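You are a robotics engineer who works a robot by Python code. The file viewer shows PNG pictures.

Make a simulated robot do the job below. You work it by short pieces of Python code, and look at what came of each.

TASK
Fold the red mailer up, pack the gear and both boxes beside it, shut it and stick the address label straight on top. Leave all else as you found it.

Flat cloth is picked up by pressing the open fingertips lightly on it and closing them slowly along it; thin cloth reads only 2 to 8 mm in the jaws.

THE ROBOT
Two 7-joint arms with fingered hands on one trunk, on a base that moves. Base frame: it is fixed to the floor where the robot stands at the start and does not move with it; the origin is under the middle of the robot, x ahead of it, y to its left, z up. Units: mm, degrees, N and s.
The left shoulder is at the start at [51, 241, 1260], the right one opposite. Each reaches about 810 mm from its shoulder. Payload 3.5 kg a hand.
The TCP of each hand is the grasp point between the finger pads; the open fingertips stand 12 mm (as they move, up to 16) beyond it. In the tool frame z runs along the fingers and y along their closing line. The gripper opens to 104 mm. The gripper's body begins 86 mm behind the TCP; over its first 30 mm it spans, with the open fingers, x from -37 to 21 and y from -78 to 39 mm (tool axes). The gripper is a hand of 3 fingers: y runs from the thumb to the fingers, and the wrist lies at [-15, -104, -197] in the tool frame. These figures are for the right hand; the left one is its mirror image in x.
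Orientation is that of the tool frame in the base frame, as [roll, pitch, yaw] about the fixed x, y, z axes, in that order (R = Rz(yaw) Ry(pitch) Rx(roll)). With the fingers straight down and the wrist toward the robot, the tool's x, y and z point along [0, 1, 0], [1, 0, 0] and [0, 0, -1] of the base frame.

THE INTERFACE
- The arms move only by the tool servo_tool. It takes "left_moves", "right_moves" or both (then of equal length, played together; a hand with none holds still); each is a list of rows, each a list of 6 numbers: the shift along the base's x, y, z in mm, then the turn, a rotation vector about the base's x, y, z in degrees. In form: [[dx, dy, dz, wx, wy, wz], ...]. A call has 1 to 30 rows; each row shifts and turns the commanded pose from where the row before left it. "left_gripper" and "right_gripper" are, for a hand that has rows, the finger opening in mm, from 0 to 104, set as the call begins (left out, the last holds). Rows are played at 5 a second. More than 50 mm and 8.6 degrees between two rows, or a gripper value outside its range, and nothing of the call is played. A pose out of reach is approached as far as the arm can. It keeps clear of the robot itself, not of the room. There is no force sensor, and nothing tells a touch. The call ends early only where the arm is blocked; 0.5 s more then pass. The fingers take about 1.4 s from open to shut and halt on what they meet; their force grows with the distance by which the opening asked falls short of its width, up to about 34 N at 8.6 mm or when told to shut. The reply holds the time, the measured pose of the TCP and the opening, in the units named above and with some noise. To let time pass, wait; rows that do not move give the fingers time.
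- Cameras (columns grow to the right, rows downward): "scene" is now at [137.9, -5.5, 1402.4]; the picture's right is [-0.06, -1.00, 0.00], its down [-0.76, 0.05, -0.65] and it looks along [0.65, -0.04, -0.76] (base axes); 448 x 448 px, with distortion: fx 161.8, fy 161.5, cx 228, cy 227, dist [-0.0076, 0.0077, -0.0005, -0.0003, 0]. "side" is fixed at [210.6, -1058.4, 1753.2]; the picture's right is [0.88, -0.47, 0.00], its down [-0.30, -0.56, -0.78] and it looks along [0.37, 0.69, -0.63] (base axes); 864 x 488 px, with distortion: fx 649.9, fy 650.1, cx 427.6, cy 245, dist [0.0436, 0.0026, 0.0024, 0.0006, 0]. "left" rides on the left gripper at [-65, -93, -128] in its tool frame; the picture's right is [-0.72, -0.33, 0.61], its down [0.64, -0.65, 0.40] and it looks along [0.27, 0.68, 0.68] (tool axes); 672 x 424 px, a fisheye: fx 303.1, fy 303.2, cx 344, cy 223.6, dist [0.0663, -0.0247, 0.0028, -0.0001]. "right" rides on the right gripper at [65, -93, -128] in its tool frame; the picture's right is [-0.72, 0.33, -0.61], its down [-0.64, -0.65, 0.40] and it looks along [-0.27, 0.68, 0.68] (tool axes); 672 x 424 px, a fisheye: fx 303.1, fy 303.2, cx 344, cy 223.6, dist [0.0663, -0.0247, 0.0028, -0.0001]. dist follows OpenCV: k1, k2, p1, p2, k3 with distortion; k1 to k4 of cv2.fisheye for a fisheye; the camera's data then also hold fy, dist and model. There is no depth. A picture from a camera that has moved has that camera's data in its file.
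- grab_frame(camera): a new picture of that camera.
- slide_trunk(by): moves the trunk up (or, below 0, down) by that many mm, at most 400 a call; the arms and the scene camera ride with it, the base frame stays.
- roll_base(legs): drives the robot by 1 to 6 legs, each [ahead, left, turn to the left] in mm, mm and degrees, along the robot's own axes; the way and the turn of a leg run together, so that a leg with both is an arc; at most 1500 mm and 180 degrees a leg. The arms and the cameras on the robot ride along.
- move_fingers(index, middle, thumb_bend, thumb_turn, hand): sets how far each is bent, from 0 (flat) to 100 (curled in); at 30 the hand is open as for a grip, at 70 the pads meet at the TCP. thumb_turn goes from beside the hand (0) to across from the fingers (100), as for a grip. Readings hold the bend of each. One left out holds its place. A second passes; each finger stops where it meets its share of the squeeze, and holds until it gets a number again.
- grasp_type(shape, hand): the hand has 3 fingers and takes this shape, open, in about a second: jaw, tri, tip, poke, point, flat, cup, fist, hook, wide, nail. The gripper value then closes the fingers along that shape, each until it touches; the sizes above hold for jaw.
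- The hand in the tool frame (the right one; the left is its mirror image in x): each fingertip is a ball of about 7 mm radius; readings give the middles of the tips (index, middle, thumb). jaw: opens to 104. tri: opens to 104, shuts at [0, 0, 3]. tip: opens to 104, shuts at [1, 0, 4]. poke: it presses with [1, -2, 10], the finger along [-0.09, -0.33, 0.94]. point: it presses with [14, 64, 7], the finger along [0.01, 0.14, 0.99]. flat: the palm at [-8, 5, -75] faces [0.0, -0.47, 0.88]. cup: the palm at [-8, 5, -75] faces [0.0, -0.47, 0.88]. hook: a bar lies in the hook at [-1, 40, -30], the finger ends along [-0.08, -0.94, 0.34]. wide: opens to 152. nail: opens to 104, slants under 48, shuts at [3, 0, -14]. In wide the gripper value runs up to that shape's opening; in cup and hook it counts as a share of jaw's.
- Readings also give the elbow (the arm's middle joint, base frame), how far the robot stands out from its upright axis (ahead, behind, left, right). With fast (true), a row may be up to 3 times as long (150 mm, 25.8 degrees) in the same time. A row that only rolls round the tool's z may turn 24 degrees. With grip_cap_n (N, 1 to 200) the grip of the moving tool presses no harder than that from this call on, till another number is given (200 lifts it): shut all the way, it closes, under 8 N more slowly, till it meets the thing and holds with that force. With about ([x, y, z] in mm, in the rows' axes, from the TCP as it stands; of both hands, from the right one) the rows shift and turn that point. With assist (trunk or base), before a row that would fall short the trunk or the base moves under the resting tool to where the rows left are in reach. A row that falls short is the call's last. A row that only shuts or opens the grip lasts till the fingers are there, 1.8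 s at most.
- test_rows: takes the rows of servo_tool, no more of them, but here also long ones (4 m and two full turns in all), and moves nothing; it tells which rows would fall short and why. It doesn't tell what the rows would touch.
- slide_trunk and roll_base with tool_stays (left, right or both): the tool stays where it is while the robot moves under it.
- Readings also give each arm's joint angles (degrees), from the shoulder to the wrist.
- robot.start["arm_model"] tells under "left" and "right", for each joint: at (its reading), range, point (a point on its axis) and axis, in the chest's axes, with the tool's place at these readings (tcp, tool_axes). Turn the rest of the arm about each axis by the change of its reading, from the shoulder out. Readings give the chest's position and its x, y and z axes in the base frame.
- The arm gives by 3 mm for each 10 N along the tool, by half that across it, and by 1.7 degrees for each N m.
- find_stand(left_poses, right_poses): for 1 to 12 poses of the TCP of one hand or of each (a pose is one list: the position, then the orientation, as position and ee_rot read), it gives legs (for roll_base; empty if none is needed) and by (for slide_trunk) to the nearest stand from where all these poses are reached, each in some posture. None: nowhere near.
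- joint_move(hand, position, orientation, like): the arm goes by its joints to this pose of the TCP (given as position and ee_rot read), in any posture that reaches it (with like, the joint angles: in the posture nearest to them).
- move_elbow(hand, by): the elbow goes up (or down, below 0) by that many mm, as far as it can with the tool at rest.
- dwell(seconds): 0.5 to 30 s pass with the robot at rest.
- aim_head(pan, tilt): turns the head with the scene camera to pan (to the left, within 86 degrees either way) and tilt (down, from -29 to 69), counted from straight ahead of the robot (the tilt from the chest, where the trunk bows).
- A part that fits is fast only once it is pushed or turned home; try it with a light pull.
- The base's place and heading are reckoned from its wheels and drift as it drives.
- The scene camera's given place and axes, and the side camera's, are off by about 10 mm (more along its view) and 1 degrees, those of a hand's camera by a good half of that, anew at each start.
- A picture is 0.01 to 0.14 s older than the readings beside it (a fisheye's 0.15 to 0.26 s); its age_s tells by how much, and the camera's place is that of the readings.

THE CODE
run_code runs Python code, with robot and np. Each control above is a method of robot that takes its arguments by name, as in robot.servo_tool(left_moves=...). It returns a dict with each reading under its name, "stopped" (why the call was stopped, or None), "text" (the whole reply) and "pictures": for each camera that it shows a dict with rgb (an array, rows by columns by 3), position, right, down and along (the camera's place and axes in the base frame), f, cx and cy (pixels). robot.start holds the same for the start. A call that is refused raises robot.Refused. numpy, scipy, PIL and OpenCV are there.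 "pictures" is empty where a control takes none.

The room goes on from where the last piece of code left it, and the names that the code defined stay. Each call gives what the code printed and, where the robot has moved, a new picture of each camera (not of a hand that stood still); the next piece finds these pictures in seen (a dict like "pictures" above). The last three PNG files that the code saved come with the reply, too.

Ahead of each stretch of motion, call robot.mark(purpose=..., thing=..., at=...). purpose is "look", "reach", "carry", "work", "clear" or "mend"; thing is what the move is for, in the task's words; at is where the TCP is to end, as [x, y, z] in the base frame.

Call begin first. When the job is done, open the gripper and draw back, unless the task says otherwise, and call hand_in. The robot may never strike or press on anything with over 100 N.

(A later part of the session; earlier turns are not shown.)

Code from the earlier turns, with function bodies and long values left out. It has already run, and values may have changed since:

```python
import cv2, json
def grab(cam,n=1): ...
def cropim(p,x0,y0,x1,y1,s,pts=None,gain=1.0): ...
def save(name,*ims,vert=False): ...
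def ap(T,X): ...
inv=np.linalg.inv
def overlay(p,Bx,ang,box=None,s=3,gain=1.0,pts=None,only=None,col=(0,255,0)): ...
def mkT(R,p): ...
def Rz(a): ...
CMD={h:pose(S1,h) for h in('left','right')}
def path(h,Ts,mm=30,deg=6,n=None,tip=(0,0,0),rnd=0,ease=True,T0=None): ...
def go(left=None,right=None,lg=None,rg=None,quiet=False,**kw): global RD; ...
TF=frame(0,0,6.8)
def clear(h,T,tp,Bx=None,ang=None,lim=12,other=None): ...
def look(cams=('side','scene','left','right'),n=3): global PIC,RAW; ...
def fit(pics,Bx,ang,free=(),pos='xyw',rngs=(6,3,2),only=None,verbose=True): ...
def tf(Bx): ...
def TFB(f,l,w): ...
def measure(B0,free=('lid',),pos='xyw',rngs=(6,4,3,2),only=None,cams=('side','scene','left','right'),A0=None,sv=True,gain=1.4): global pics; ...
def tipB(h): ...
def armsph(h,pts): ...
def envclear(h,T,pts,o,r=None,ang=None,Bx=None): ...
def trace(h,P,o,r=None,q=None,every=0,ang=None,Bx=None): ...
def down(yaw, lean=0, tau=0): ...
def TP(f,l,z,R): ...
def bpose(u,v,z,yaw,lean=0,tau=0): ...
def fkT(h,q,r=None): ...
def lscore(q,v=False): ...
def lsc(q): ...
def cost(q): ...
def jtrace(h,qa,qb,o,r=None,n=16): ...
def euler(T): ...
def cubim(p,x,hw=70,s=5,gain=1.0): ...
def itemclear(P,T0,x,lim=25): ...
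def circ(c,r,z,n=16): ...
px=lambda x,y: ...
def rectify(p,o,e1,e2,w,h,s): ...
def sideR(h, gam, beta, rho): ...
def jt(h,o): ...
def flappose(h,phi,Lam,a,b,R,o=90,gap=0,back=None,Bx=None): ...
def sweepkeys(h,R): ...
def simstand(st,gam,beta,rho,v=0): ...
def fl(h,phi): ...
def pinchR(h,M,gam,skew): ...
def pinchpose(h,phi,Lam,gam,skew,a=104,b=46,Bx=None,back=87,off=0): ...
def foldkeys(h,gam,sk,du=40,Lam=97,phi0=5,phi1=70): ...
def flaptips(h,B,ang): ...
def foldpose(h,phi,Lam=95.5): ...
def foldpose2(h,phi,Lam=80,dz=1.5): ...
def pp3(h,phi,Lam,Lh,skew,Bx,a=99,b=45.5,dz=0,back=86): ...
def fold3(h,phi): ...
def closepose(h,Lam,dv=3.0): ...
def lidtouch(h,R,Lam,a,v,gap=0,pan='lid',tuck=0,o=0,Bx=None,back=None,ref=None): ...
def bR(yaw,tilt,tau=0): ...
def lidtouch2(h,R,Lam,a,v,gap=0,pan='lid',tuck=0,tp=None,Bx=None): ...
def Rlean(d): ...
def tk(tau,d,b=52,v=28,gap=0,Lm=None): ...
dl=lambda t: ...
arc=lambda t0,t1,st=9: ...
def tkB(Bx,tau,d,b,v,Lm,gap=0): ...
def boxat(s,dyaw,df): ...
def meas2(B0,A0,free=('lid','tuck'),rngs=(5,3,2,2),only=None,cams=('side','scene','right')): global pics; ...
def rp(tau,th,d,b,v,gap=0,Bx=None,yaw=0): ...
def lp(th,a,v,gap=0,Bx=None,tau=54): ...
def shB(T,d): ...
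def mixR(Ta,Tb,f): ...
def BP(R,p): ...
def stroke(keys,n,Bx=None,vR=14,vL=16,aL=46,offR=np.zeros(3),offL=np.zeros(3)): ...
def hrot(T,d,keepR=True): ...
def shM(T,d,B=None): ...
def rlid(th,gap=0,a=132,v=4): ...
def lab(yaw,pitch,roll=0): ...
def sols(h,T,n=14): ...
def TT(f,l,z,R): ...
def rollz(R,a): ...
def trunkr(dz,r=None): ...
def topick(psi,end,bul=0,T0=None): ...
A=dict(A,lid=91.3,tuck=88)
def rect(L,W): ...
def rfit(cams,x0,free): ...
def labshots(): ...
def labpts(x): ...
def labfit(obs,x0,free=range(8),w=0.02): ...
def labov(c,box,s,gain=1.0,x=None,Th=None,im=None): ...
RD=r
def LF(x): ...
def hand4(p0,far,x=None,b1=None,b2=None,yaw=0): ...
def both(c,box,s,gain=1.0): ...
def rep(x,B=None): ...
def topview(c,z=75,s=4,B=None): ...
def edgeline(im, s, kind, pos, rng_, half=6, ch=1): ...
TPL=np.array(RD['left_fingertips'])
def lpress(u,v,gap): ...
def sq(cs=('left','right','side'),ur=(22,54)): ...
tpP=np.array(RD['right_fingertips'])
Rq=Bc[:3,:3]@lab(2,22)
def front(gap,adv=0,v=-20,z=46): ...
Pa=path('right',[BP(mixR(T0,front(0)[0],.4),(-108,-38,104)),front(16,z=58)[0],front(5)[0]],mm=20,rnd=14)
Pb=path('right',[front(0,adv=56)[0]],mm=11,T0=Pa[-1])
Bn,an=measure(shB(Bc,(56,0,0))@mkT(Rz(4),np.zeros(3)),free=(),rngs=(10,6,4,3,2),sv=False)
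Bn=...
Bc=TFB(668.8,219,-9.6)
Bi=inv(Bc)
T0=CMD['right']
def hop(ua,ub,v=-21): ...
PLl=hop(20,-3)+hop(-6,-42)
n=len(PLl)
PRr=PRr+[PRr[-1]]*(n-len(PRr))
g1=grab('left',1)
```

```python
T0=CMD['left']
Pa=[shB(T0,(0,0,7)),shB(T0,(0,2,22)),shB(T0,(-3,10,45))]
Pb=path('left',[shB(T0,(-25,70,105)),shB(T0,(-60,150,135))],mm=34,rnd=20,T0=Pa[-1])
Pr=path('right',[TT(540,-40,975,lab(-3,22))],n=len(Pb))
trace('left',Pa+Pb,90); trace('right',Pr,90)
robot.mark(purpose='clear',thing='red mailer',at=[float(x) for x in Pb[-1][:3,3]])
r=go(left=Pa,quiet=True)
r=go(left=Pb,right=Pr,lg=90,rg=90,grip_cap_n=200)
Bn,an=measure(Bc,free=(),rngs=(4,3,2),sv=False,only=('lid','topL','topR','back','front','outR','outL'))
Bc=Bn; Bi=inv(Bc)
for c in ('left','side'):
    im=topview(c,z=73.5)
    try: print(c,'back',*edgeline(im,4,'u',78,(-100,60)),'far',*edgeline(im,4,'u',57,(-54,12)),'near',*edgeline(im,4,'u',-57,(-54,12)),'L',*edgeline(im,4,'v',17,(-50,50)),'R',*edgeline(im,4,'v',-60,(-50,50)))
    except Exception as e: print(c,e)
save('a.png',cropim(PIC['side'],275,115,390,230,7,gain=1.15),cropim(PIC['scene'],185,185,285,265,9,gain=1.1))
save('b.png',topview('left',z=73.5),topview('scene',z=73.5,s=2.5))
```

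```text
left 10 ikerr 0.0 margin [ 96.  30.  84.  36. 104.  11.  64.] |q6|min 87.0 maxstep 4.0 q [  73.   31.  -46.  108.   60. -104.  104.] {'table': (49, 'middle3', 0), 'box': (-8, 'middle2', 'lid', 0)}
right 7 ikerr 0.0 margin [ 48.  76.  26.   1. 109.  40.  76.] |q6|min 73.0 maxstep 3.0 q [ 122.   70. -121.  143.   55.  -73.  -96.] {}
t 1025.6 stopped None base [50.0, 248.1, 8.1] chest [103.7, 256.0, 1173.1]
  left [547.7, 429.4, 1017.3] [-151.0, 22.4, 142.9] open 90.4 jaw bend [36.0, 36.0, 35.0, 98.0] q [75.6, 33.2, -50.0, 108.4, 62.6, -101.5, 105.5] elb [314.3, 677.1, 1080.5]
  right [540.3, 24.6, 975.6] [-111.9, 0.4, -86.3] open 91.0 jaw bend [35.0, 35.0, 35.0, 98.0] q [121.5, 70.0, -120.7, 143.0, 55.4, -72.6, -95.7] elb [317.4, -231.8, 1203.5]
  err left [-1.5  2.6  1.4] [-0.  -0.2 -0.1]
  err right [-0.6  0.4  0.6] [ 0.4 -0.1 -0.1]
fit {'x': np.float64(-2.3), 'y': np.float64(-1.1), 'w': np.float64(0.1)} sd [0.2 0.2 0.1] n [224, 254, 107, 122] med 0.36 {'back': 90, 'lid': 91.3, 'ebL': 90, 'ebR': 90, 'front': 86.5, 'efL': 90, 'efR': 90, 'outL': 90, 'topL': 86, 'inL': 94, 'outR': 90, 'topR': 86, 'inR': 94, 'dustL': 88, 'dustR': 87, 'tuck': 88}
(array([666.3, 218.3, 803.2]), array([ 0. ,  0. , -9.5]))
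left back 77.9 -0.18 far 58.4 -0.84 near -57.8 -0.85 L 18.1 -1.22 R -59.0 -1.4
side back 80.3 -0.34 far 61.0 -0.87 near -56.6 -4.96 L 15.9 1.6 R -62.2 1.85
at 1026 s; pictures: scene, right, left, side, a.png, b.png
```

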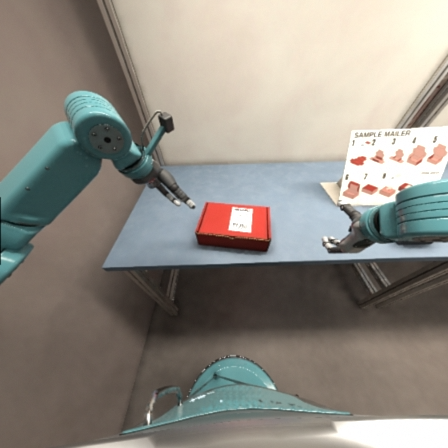

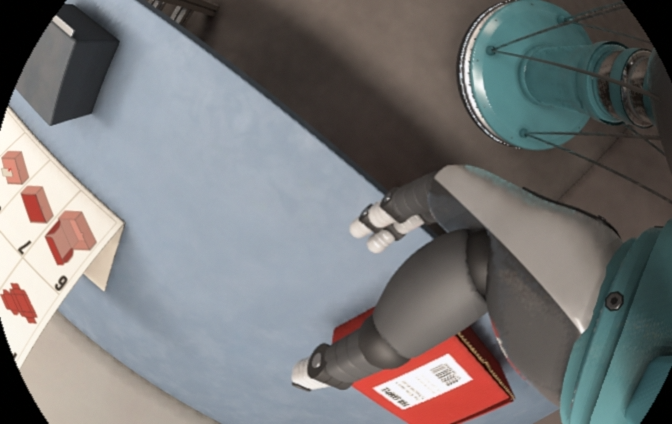

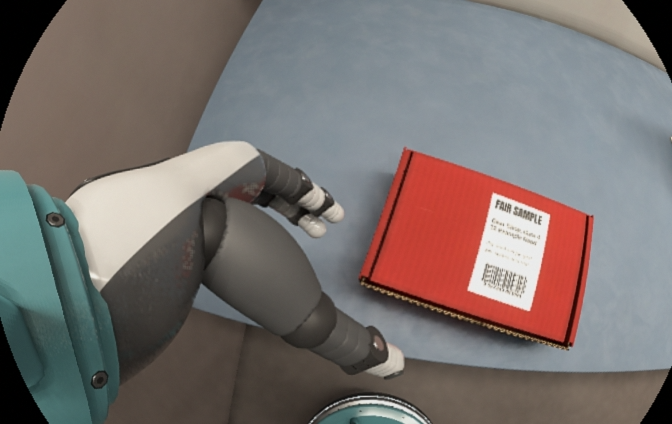

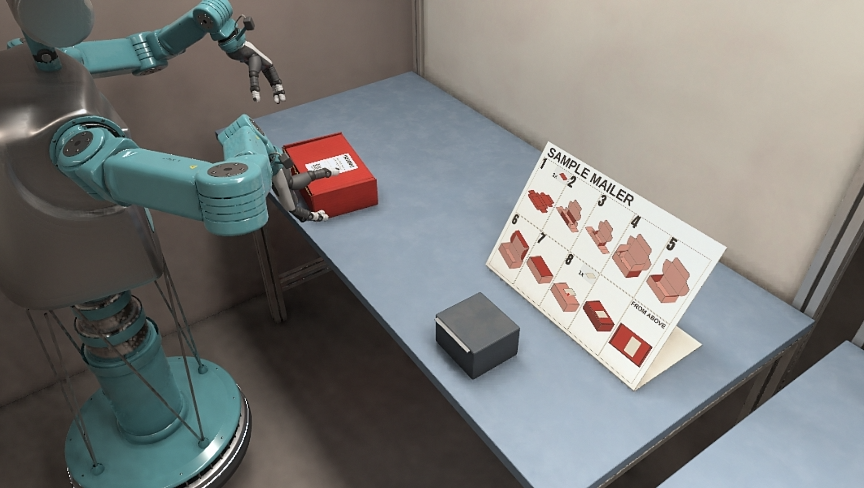

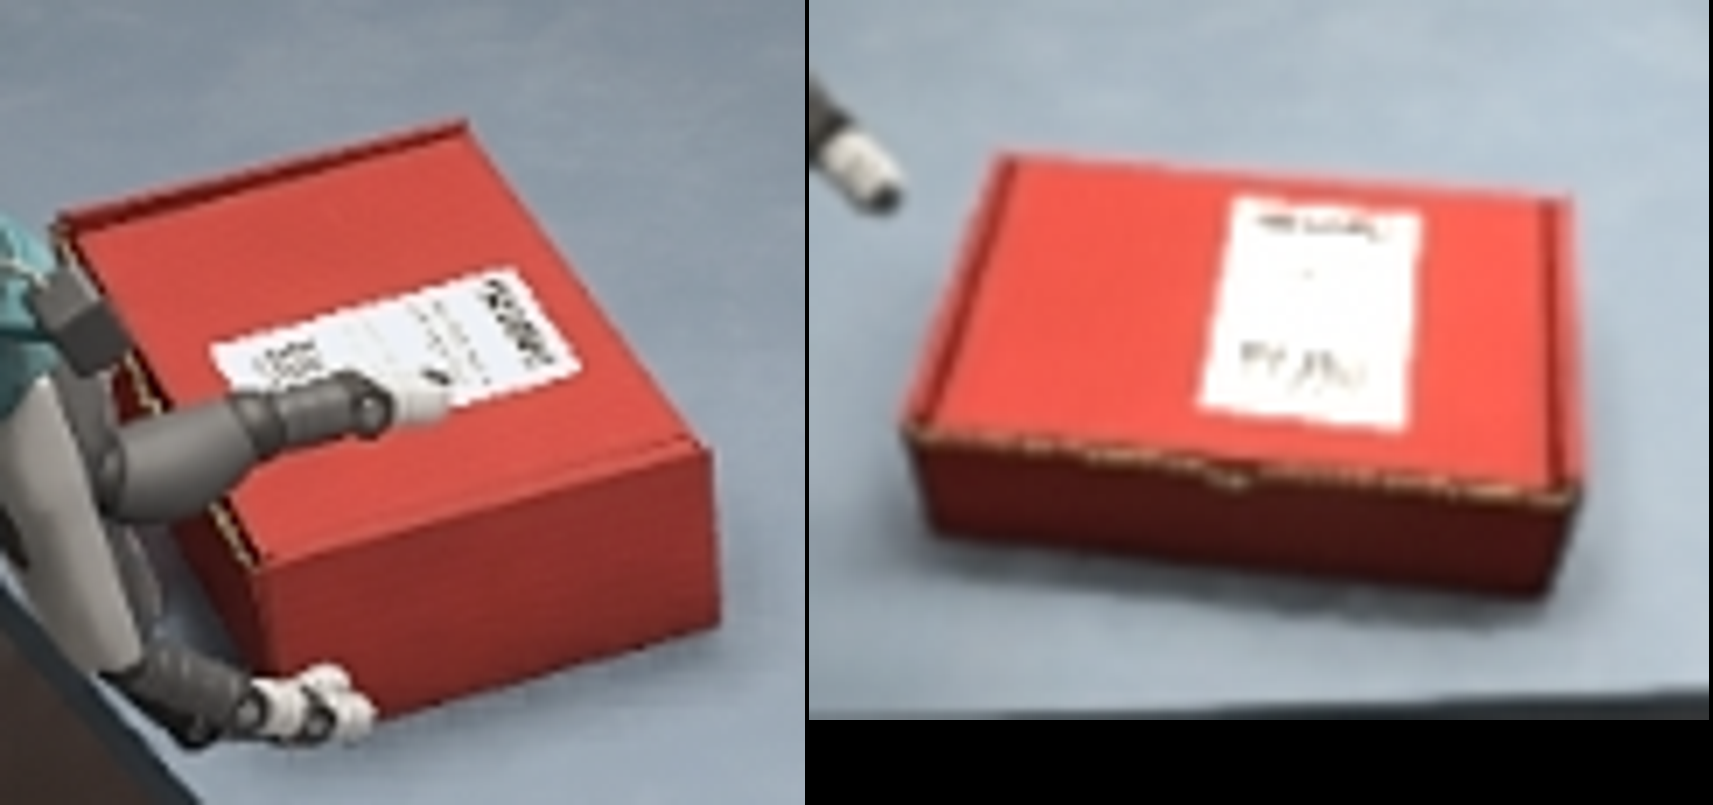

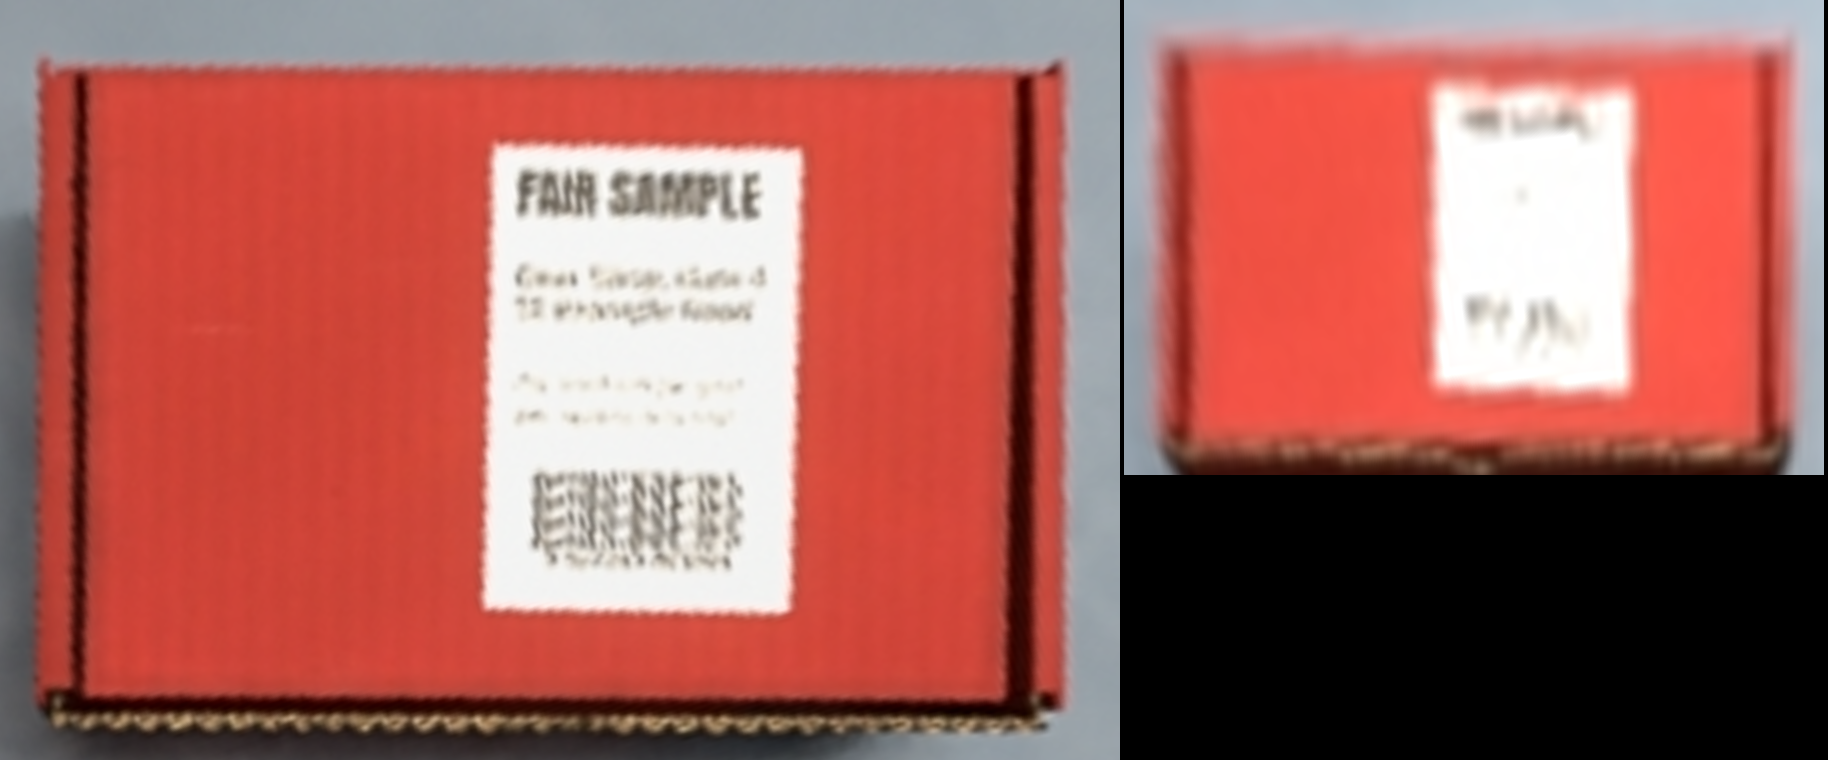

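```python
before={c:np.array(PIC[c]['rgb']).astype(float) for c in ('left','side')}
r=robot.dwell(seconds=4); RD=r
look(n=3)
def shift(a,b,box):
    x0,y0,x1,y1=box; g=lambda i:cv2.cvtColor(np.array(i).astype(np.uint8)[y0:y1,x0:x1],cv2.COLOR_RGB2GRAY).astype(np.float32)
    return np.round(cv2.phaseCorrelate(g(a),g(b))[0],2)
print('box drift px',shift(before['left'],PIC['left']['rgb'],(352,140,608,360)))
st=robot.start['pictures']['side']['rgb']
print('printer vs start px',shift(st,PIC['side']['rgb'],(466,340,530,388)),'card vs start px',shift(st,PIC['side']['rgb'],(530,130,740,400)))
save('a.png',np.array(st),np.array(PIC['side']['rgb']))
save('b.png',cropim(PIC['left'],345,135,610,365,4))
```

```text
box drift px [1.58 0.23]
printer vs start px [-0.01  0.01] card vs start px [ 0.01 -0.01]
at 1030 s; pictures: scene, side, a.png, b.png
```

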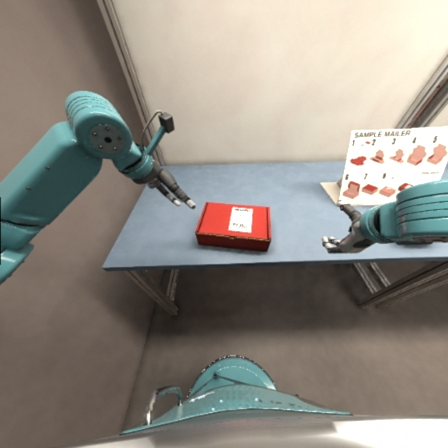

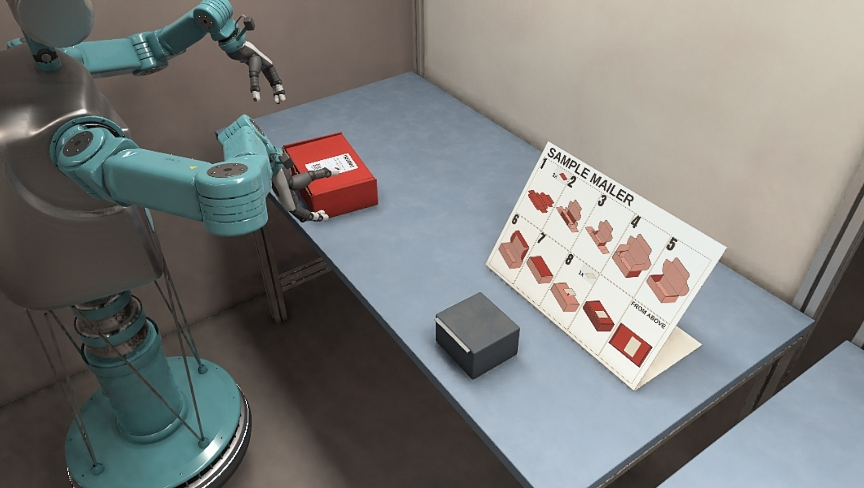

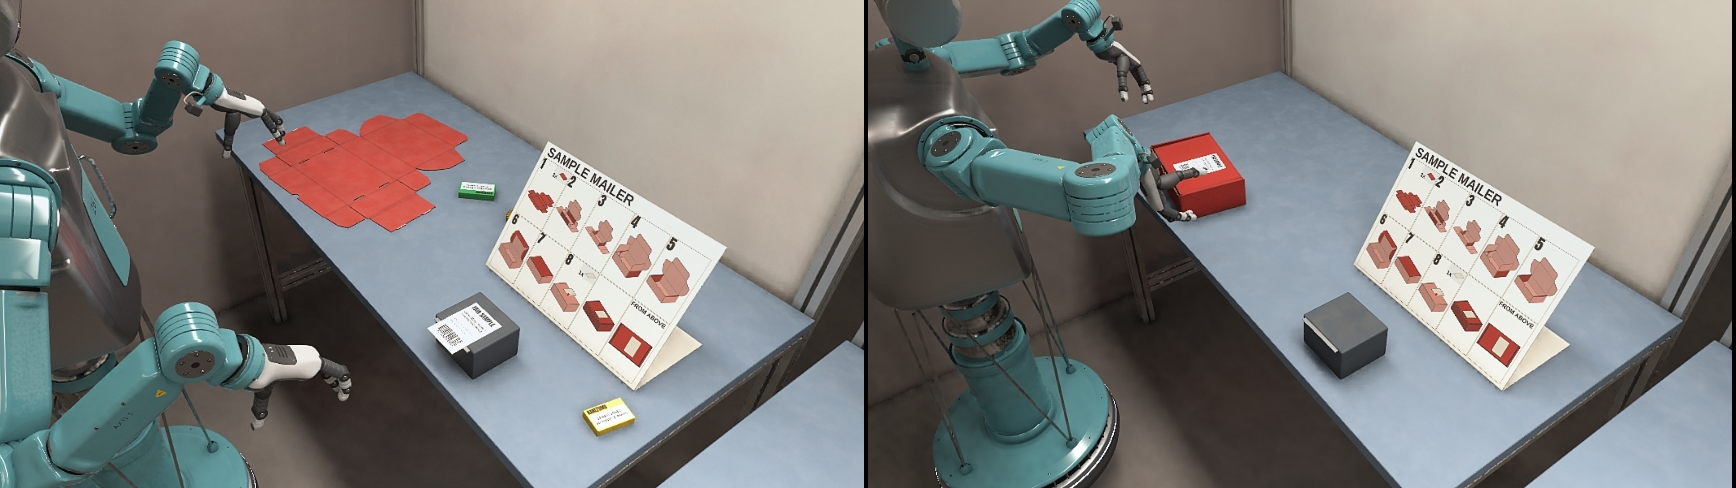

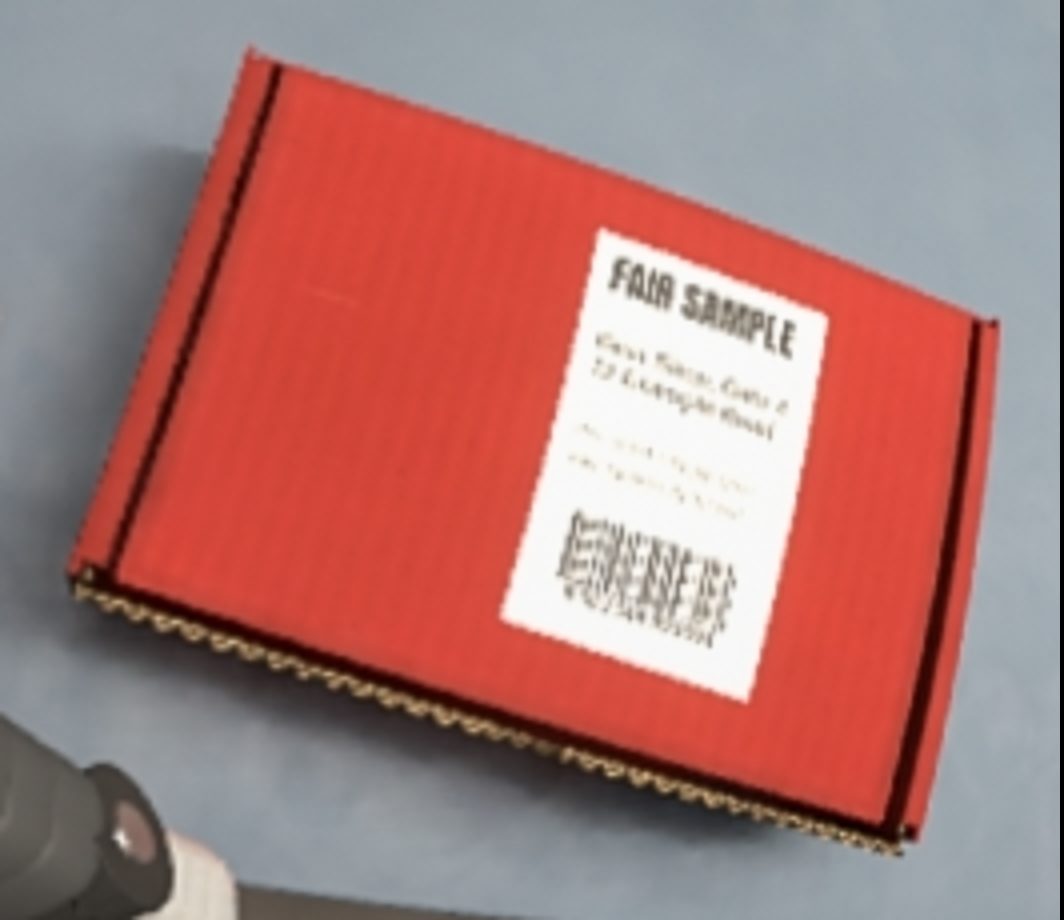

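```python
print('box drift, fixed camera px',shift(before['side'],PIC['side']['rgb'],(334,126,390,216)))
print('table corner/background shift, hand camera px',shift(before['left'],PIC['left']['rgb'],(190,0,300,120)))
```

```text
box drift, fixed camera px [ 0.05 -0.04]
table corner/background shift, hand camera px [ 1.05 -0.13]
at 1030 s; pictures: none, as the robot has not moved
```

Request:
hand_in()

```text
Handed in.
```

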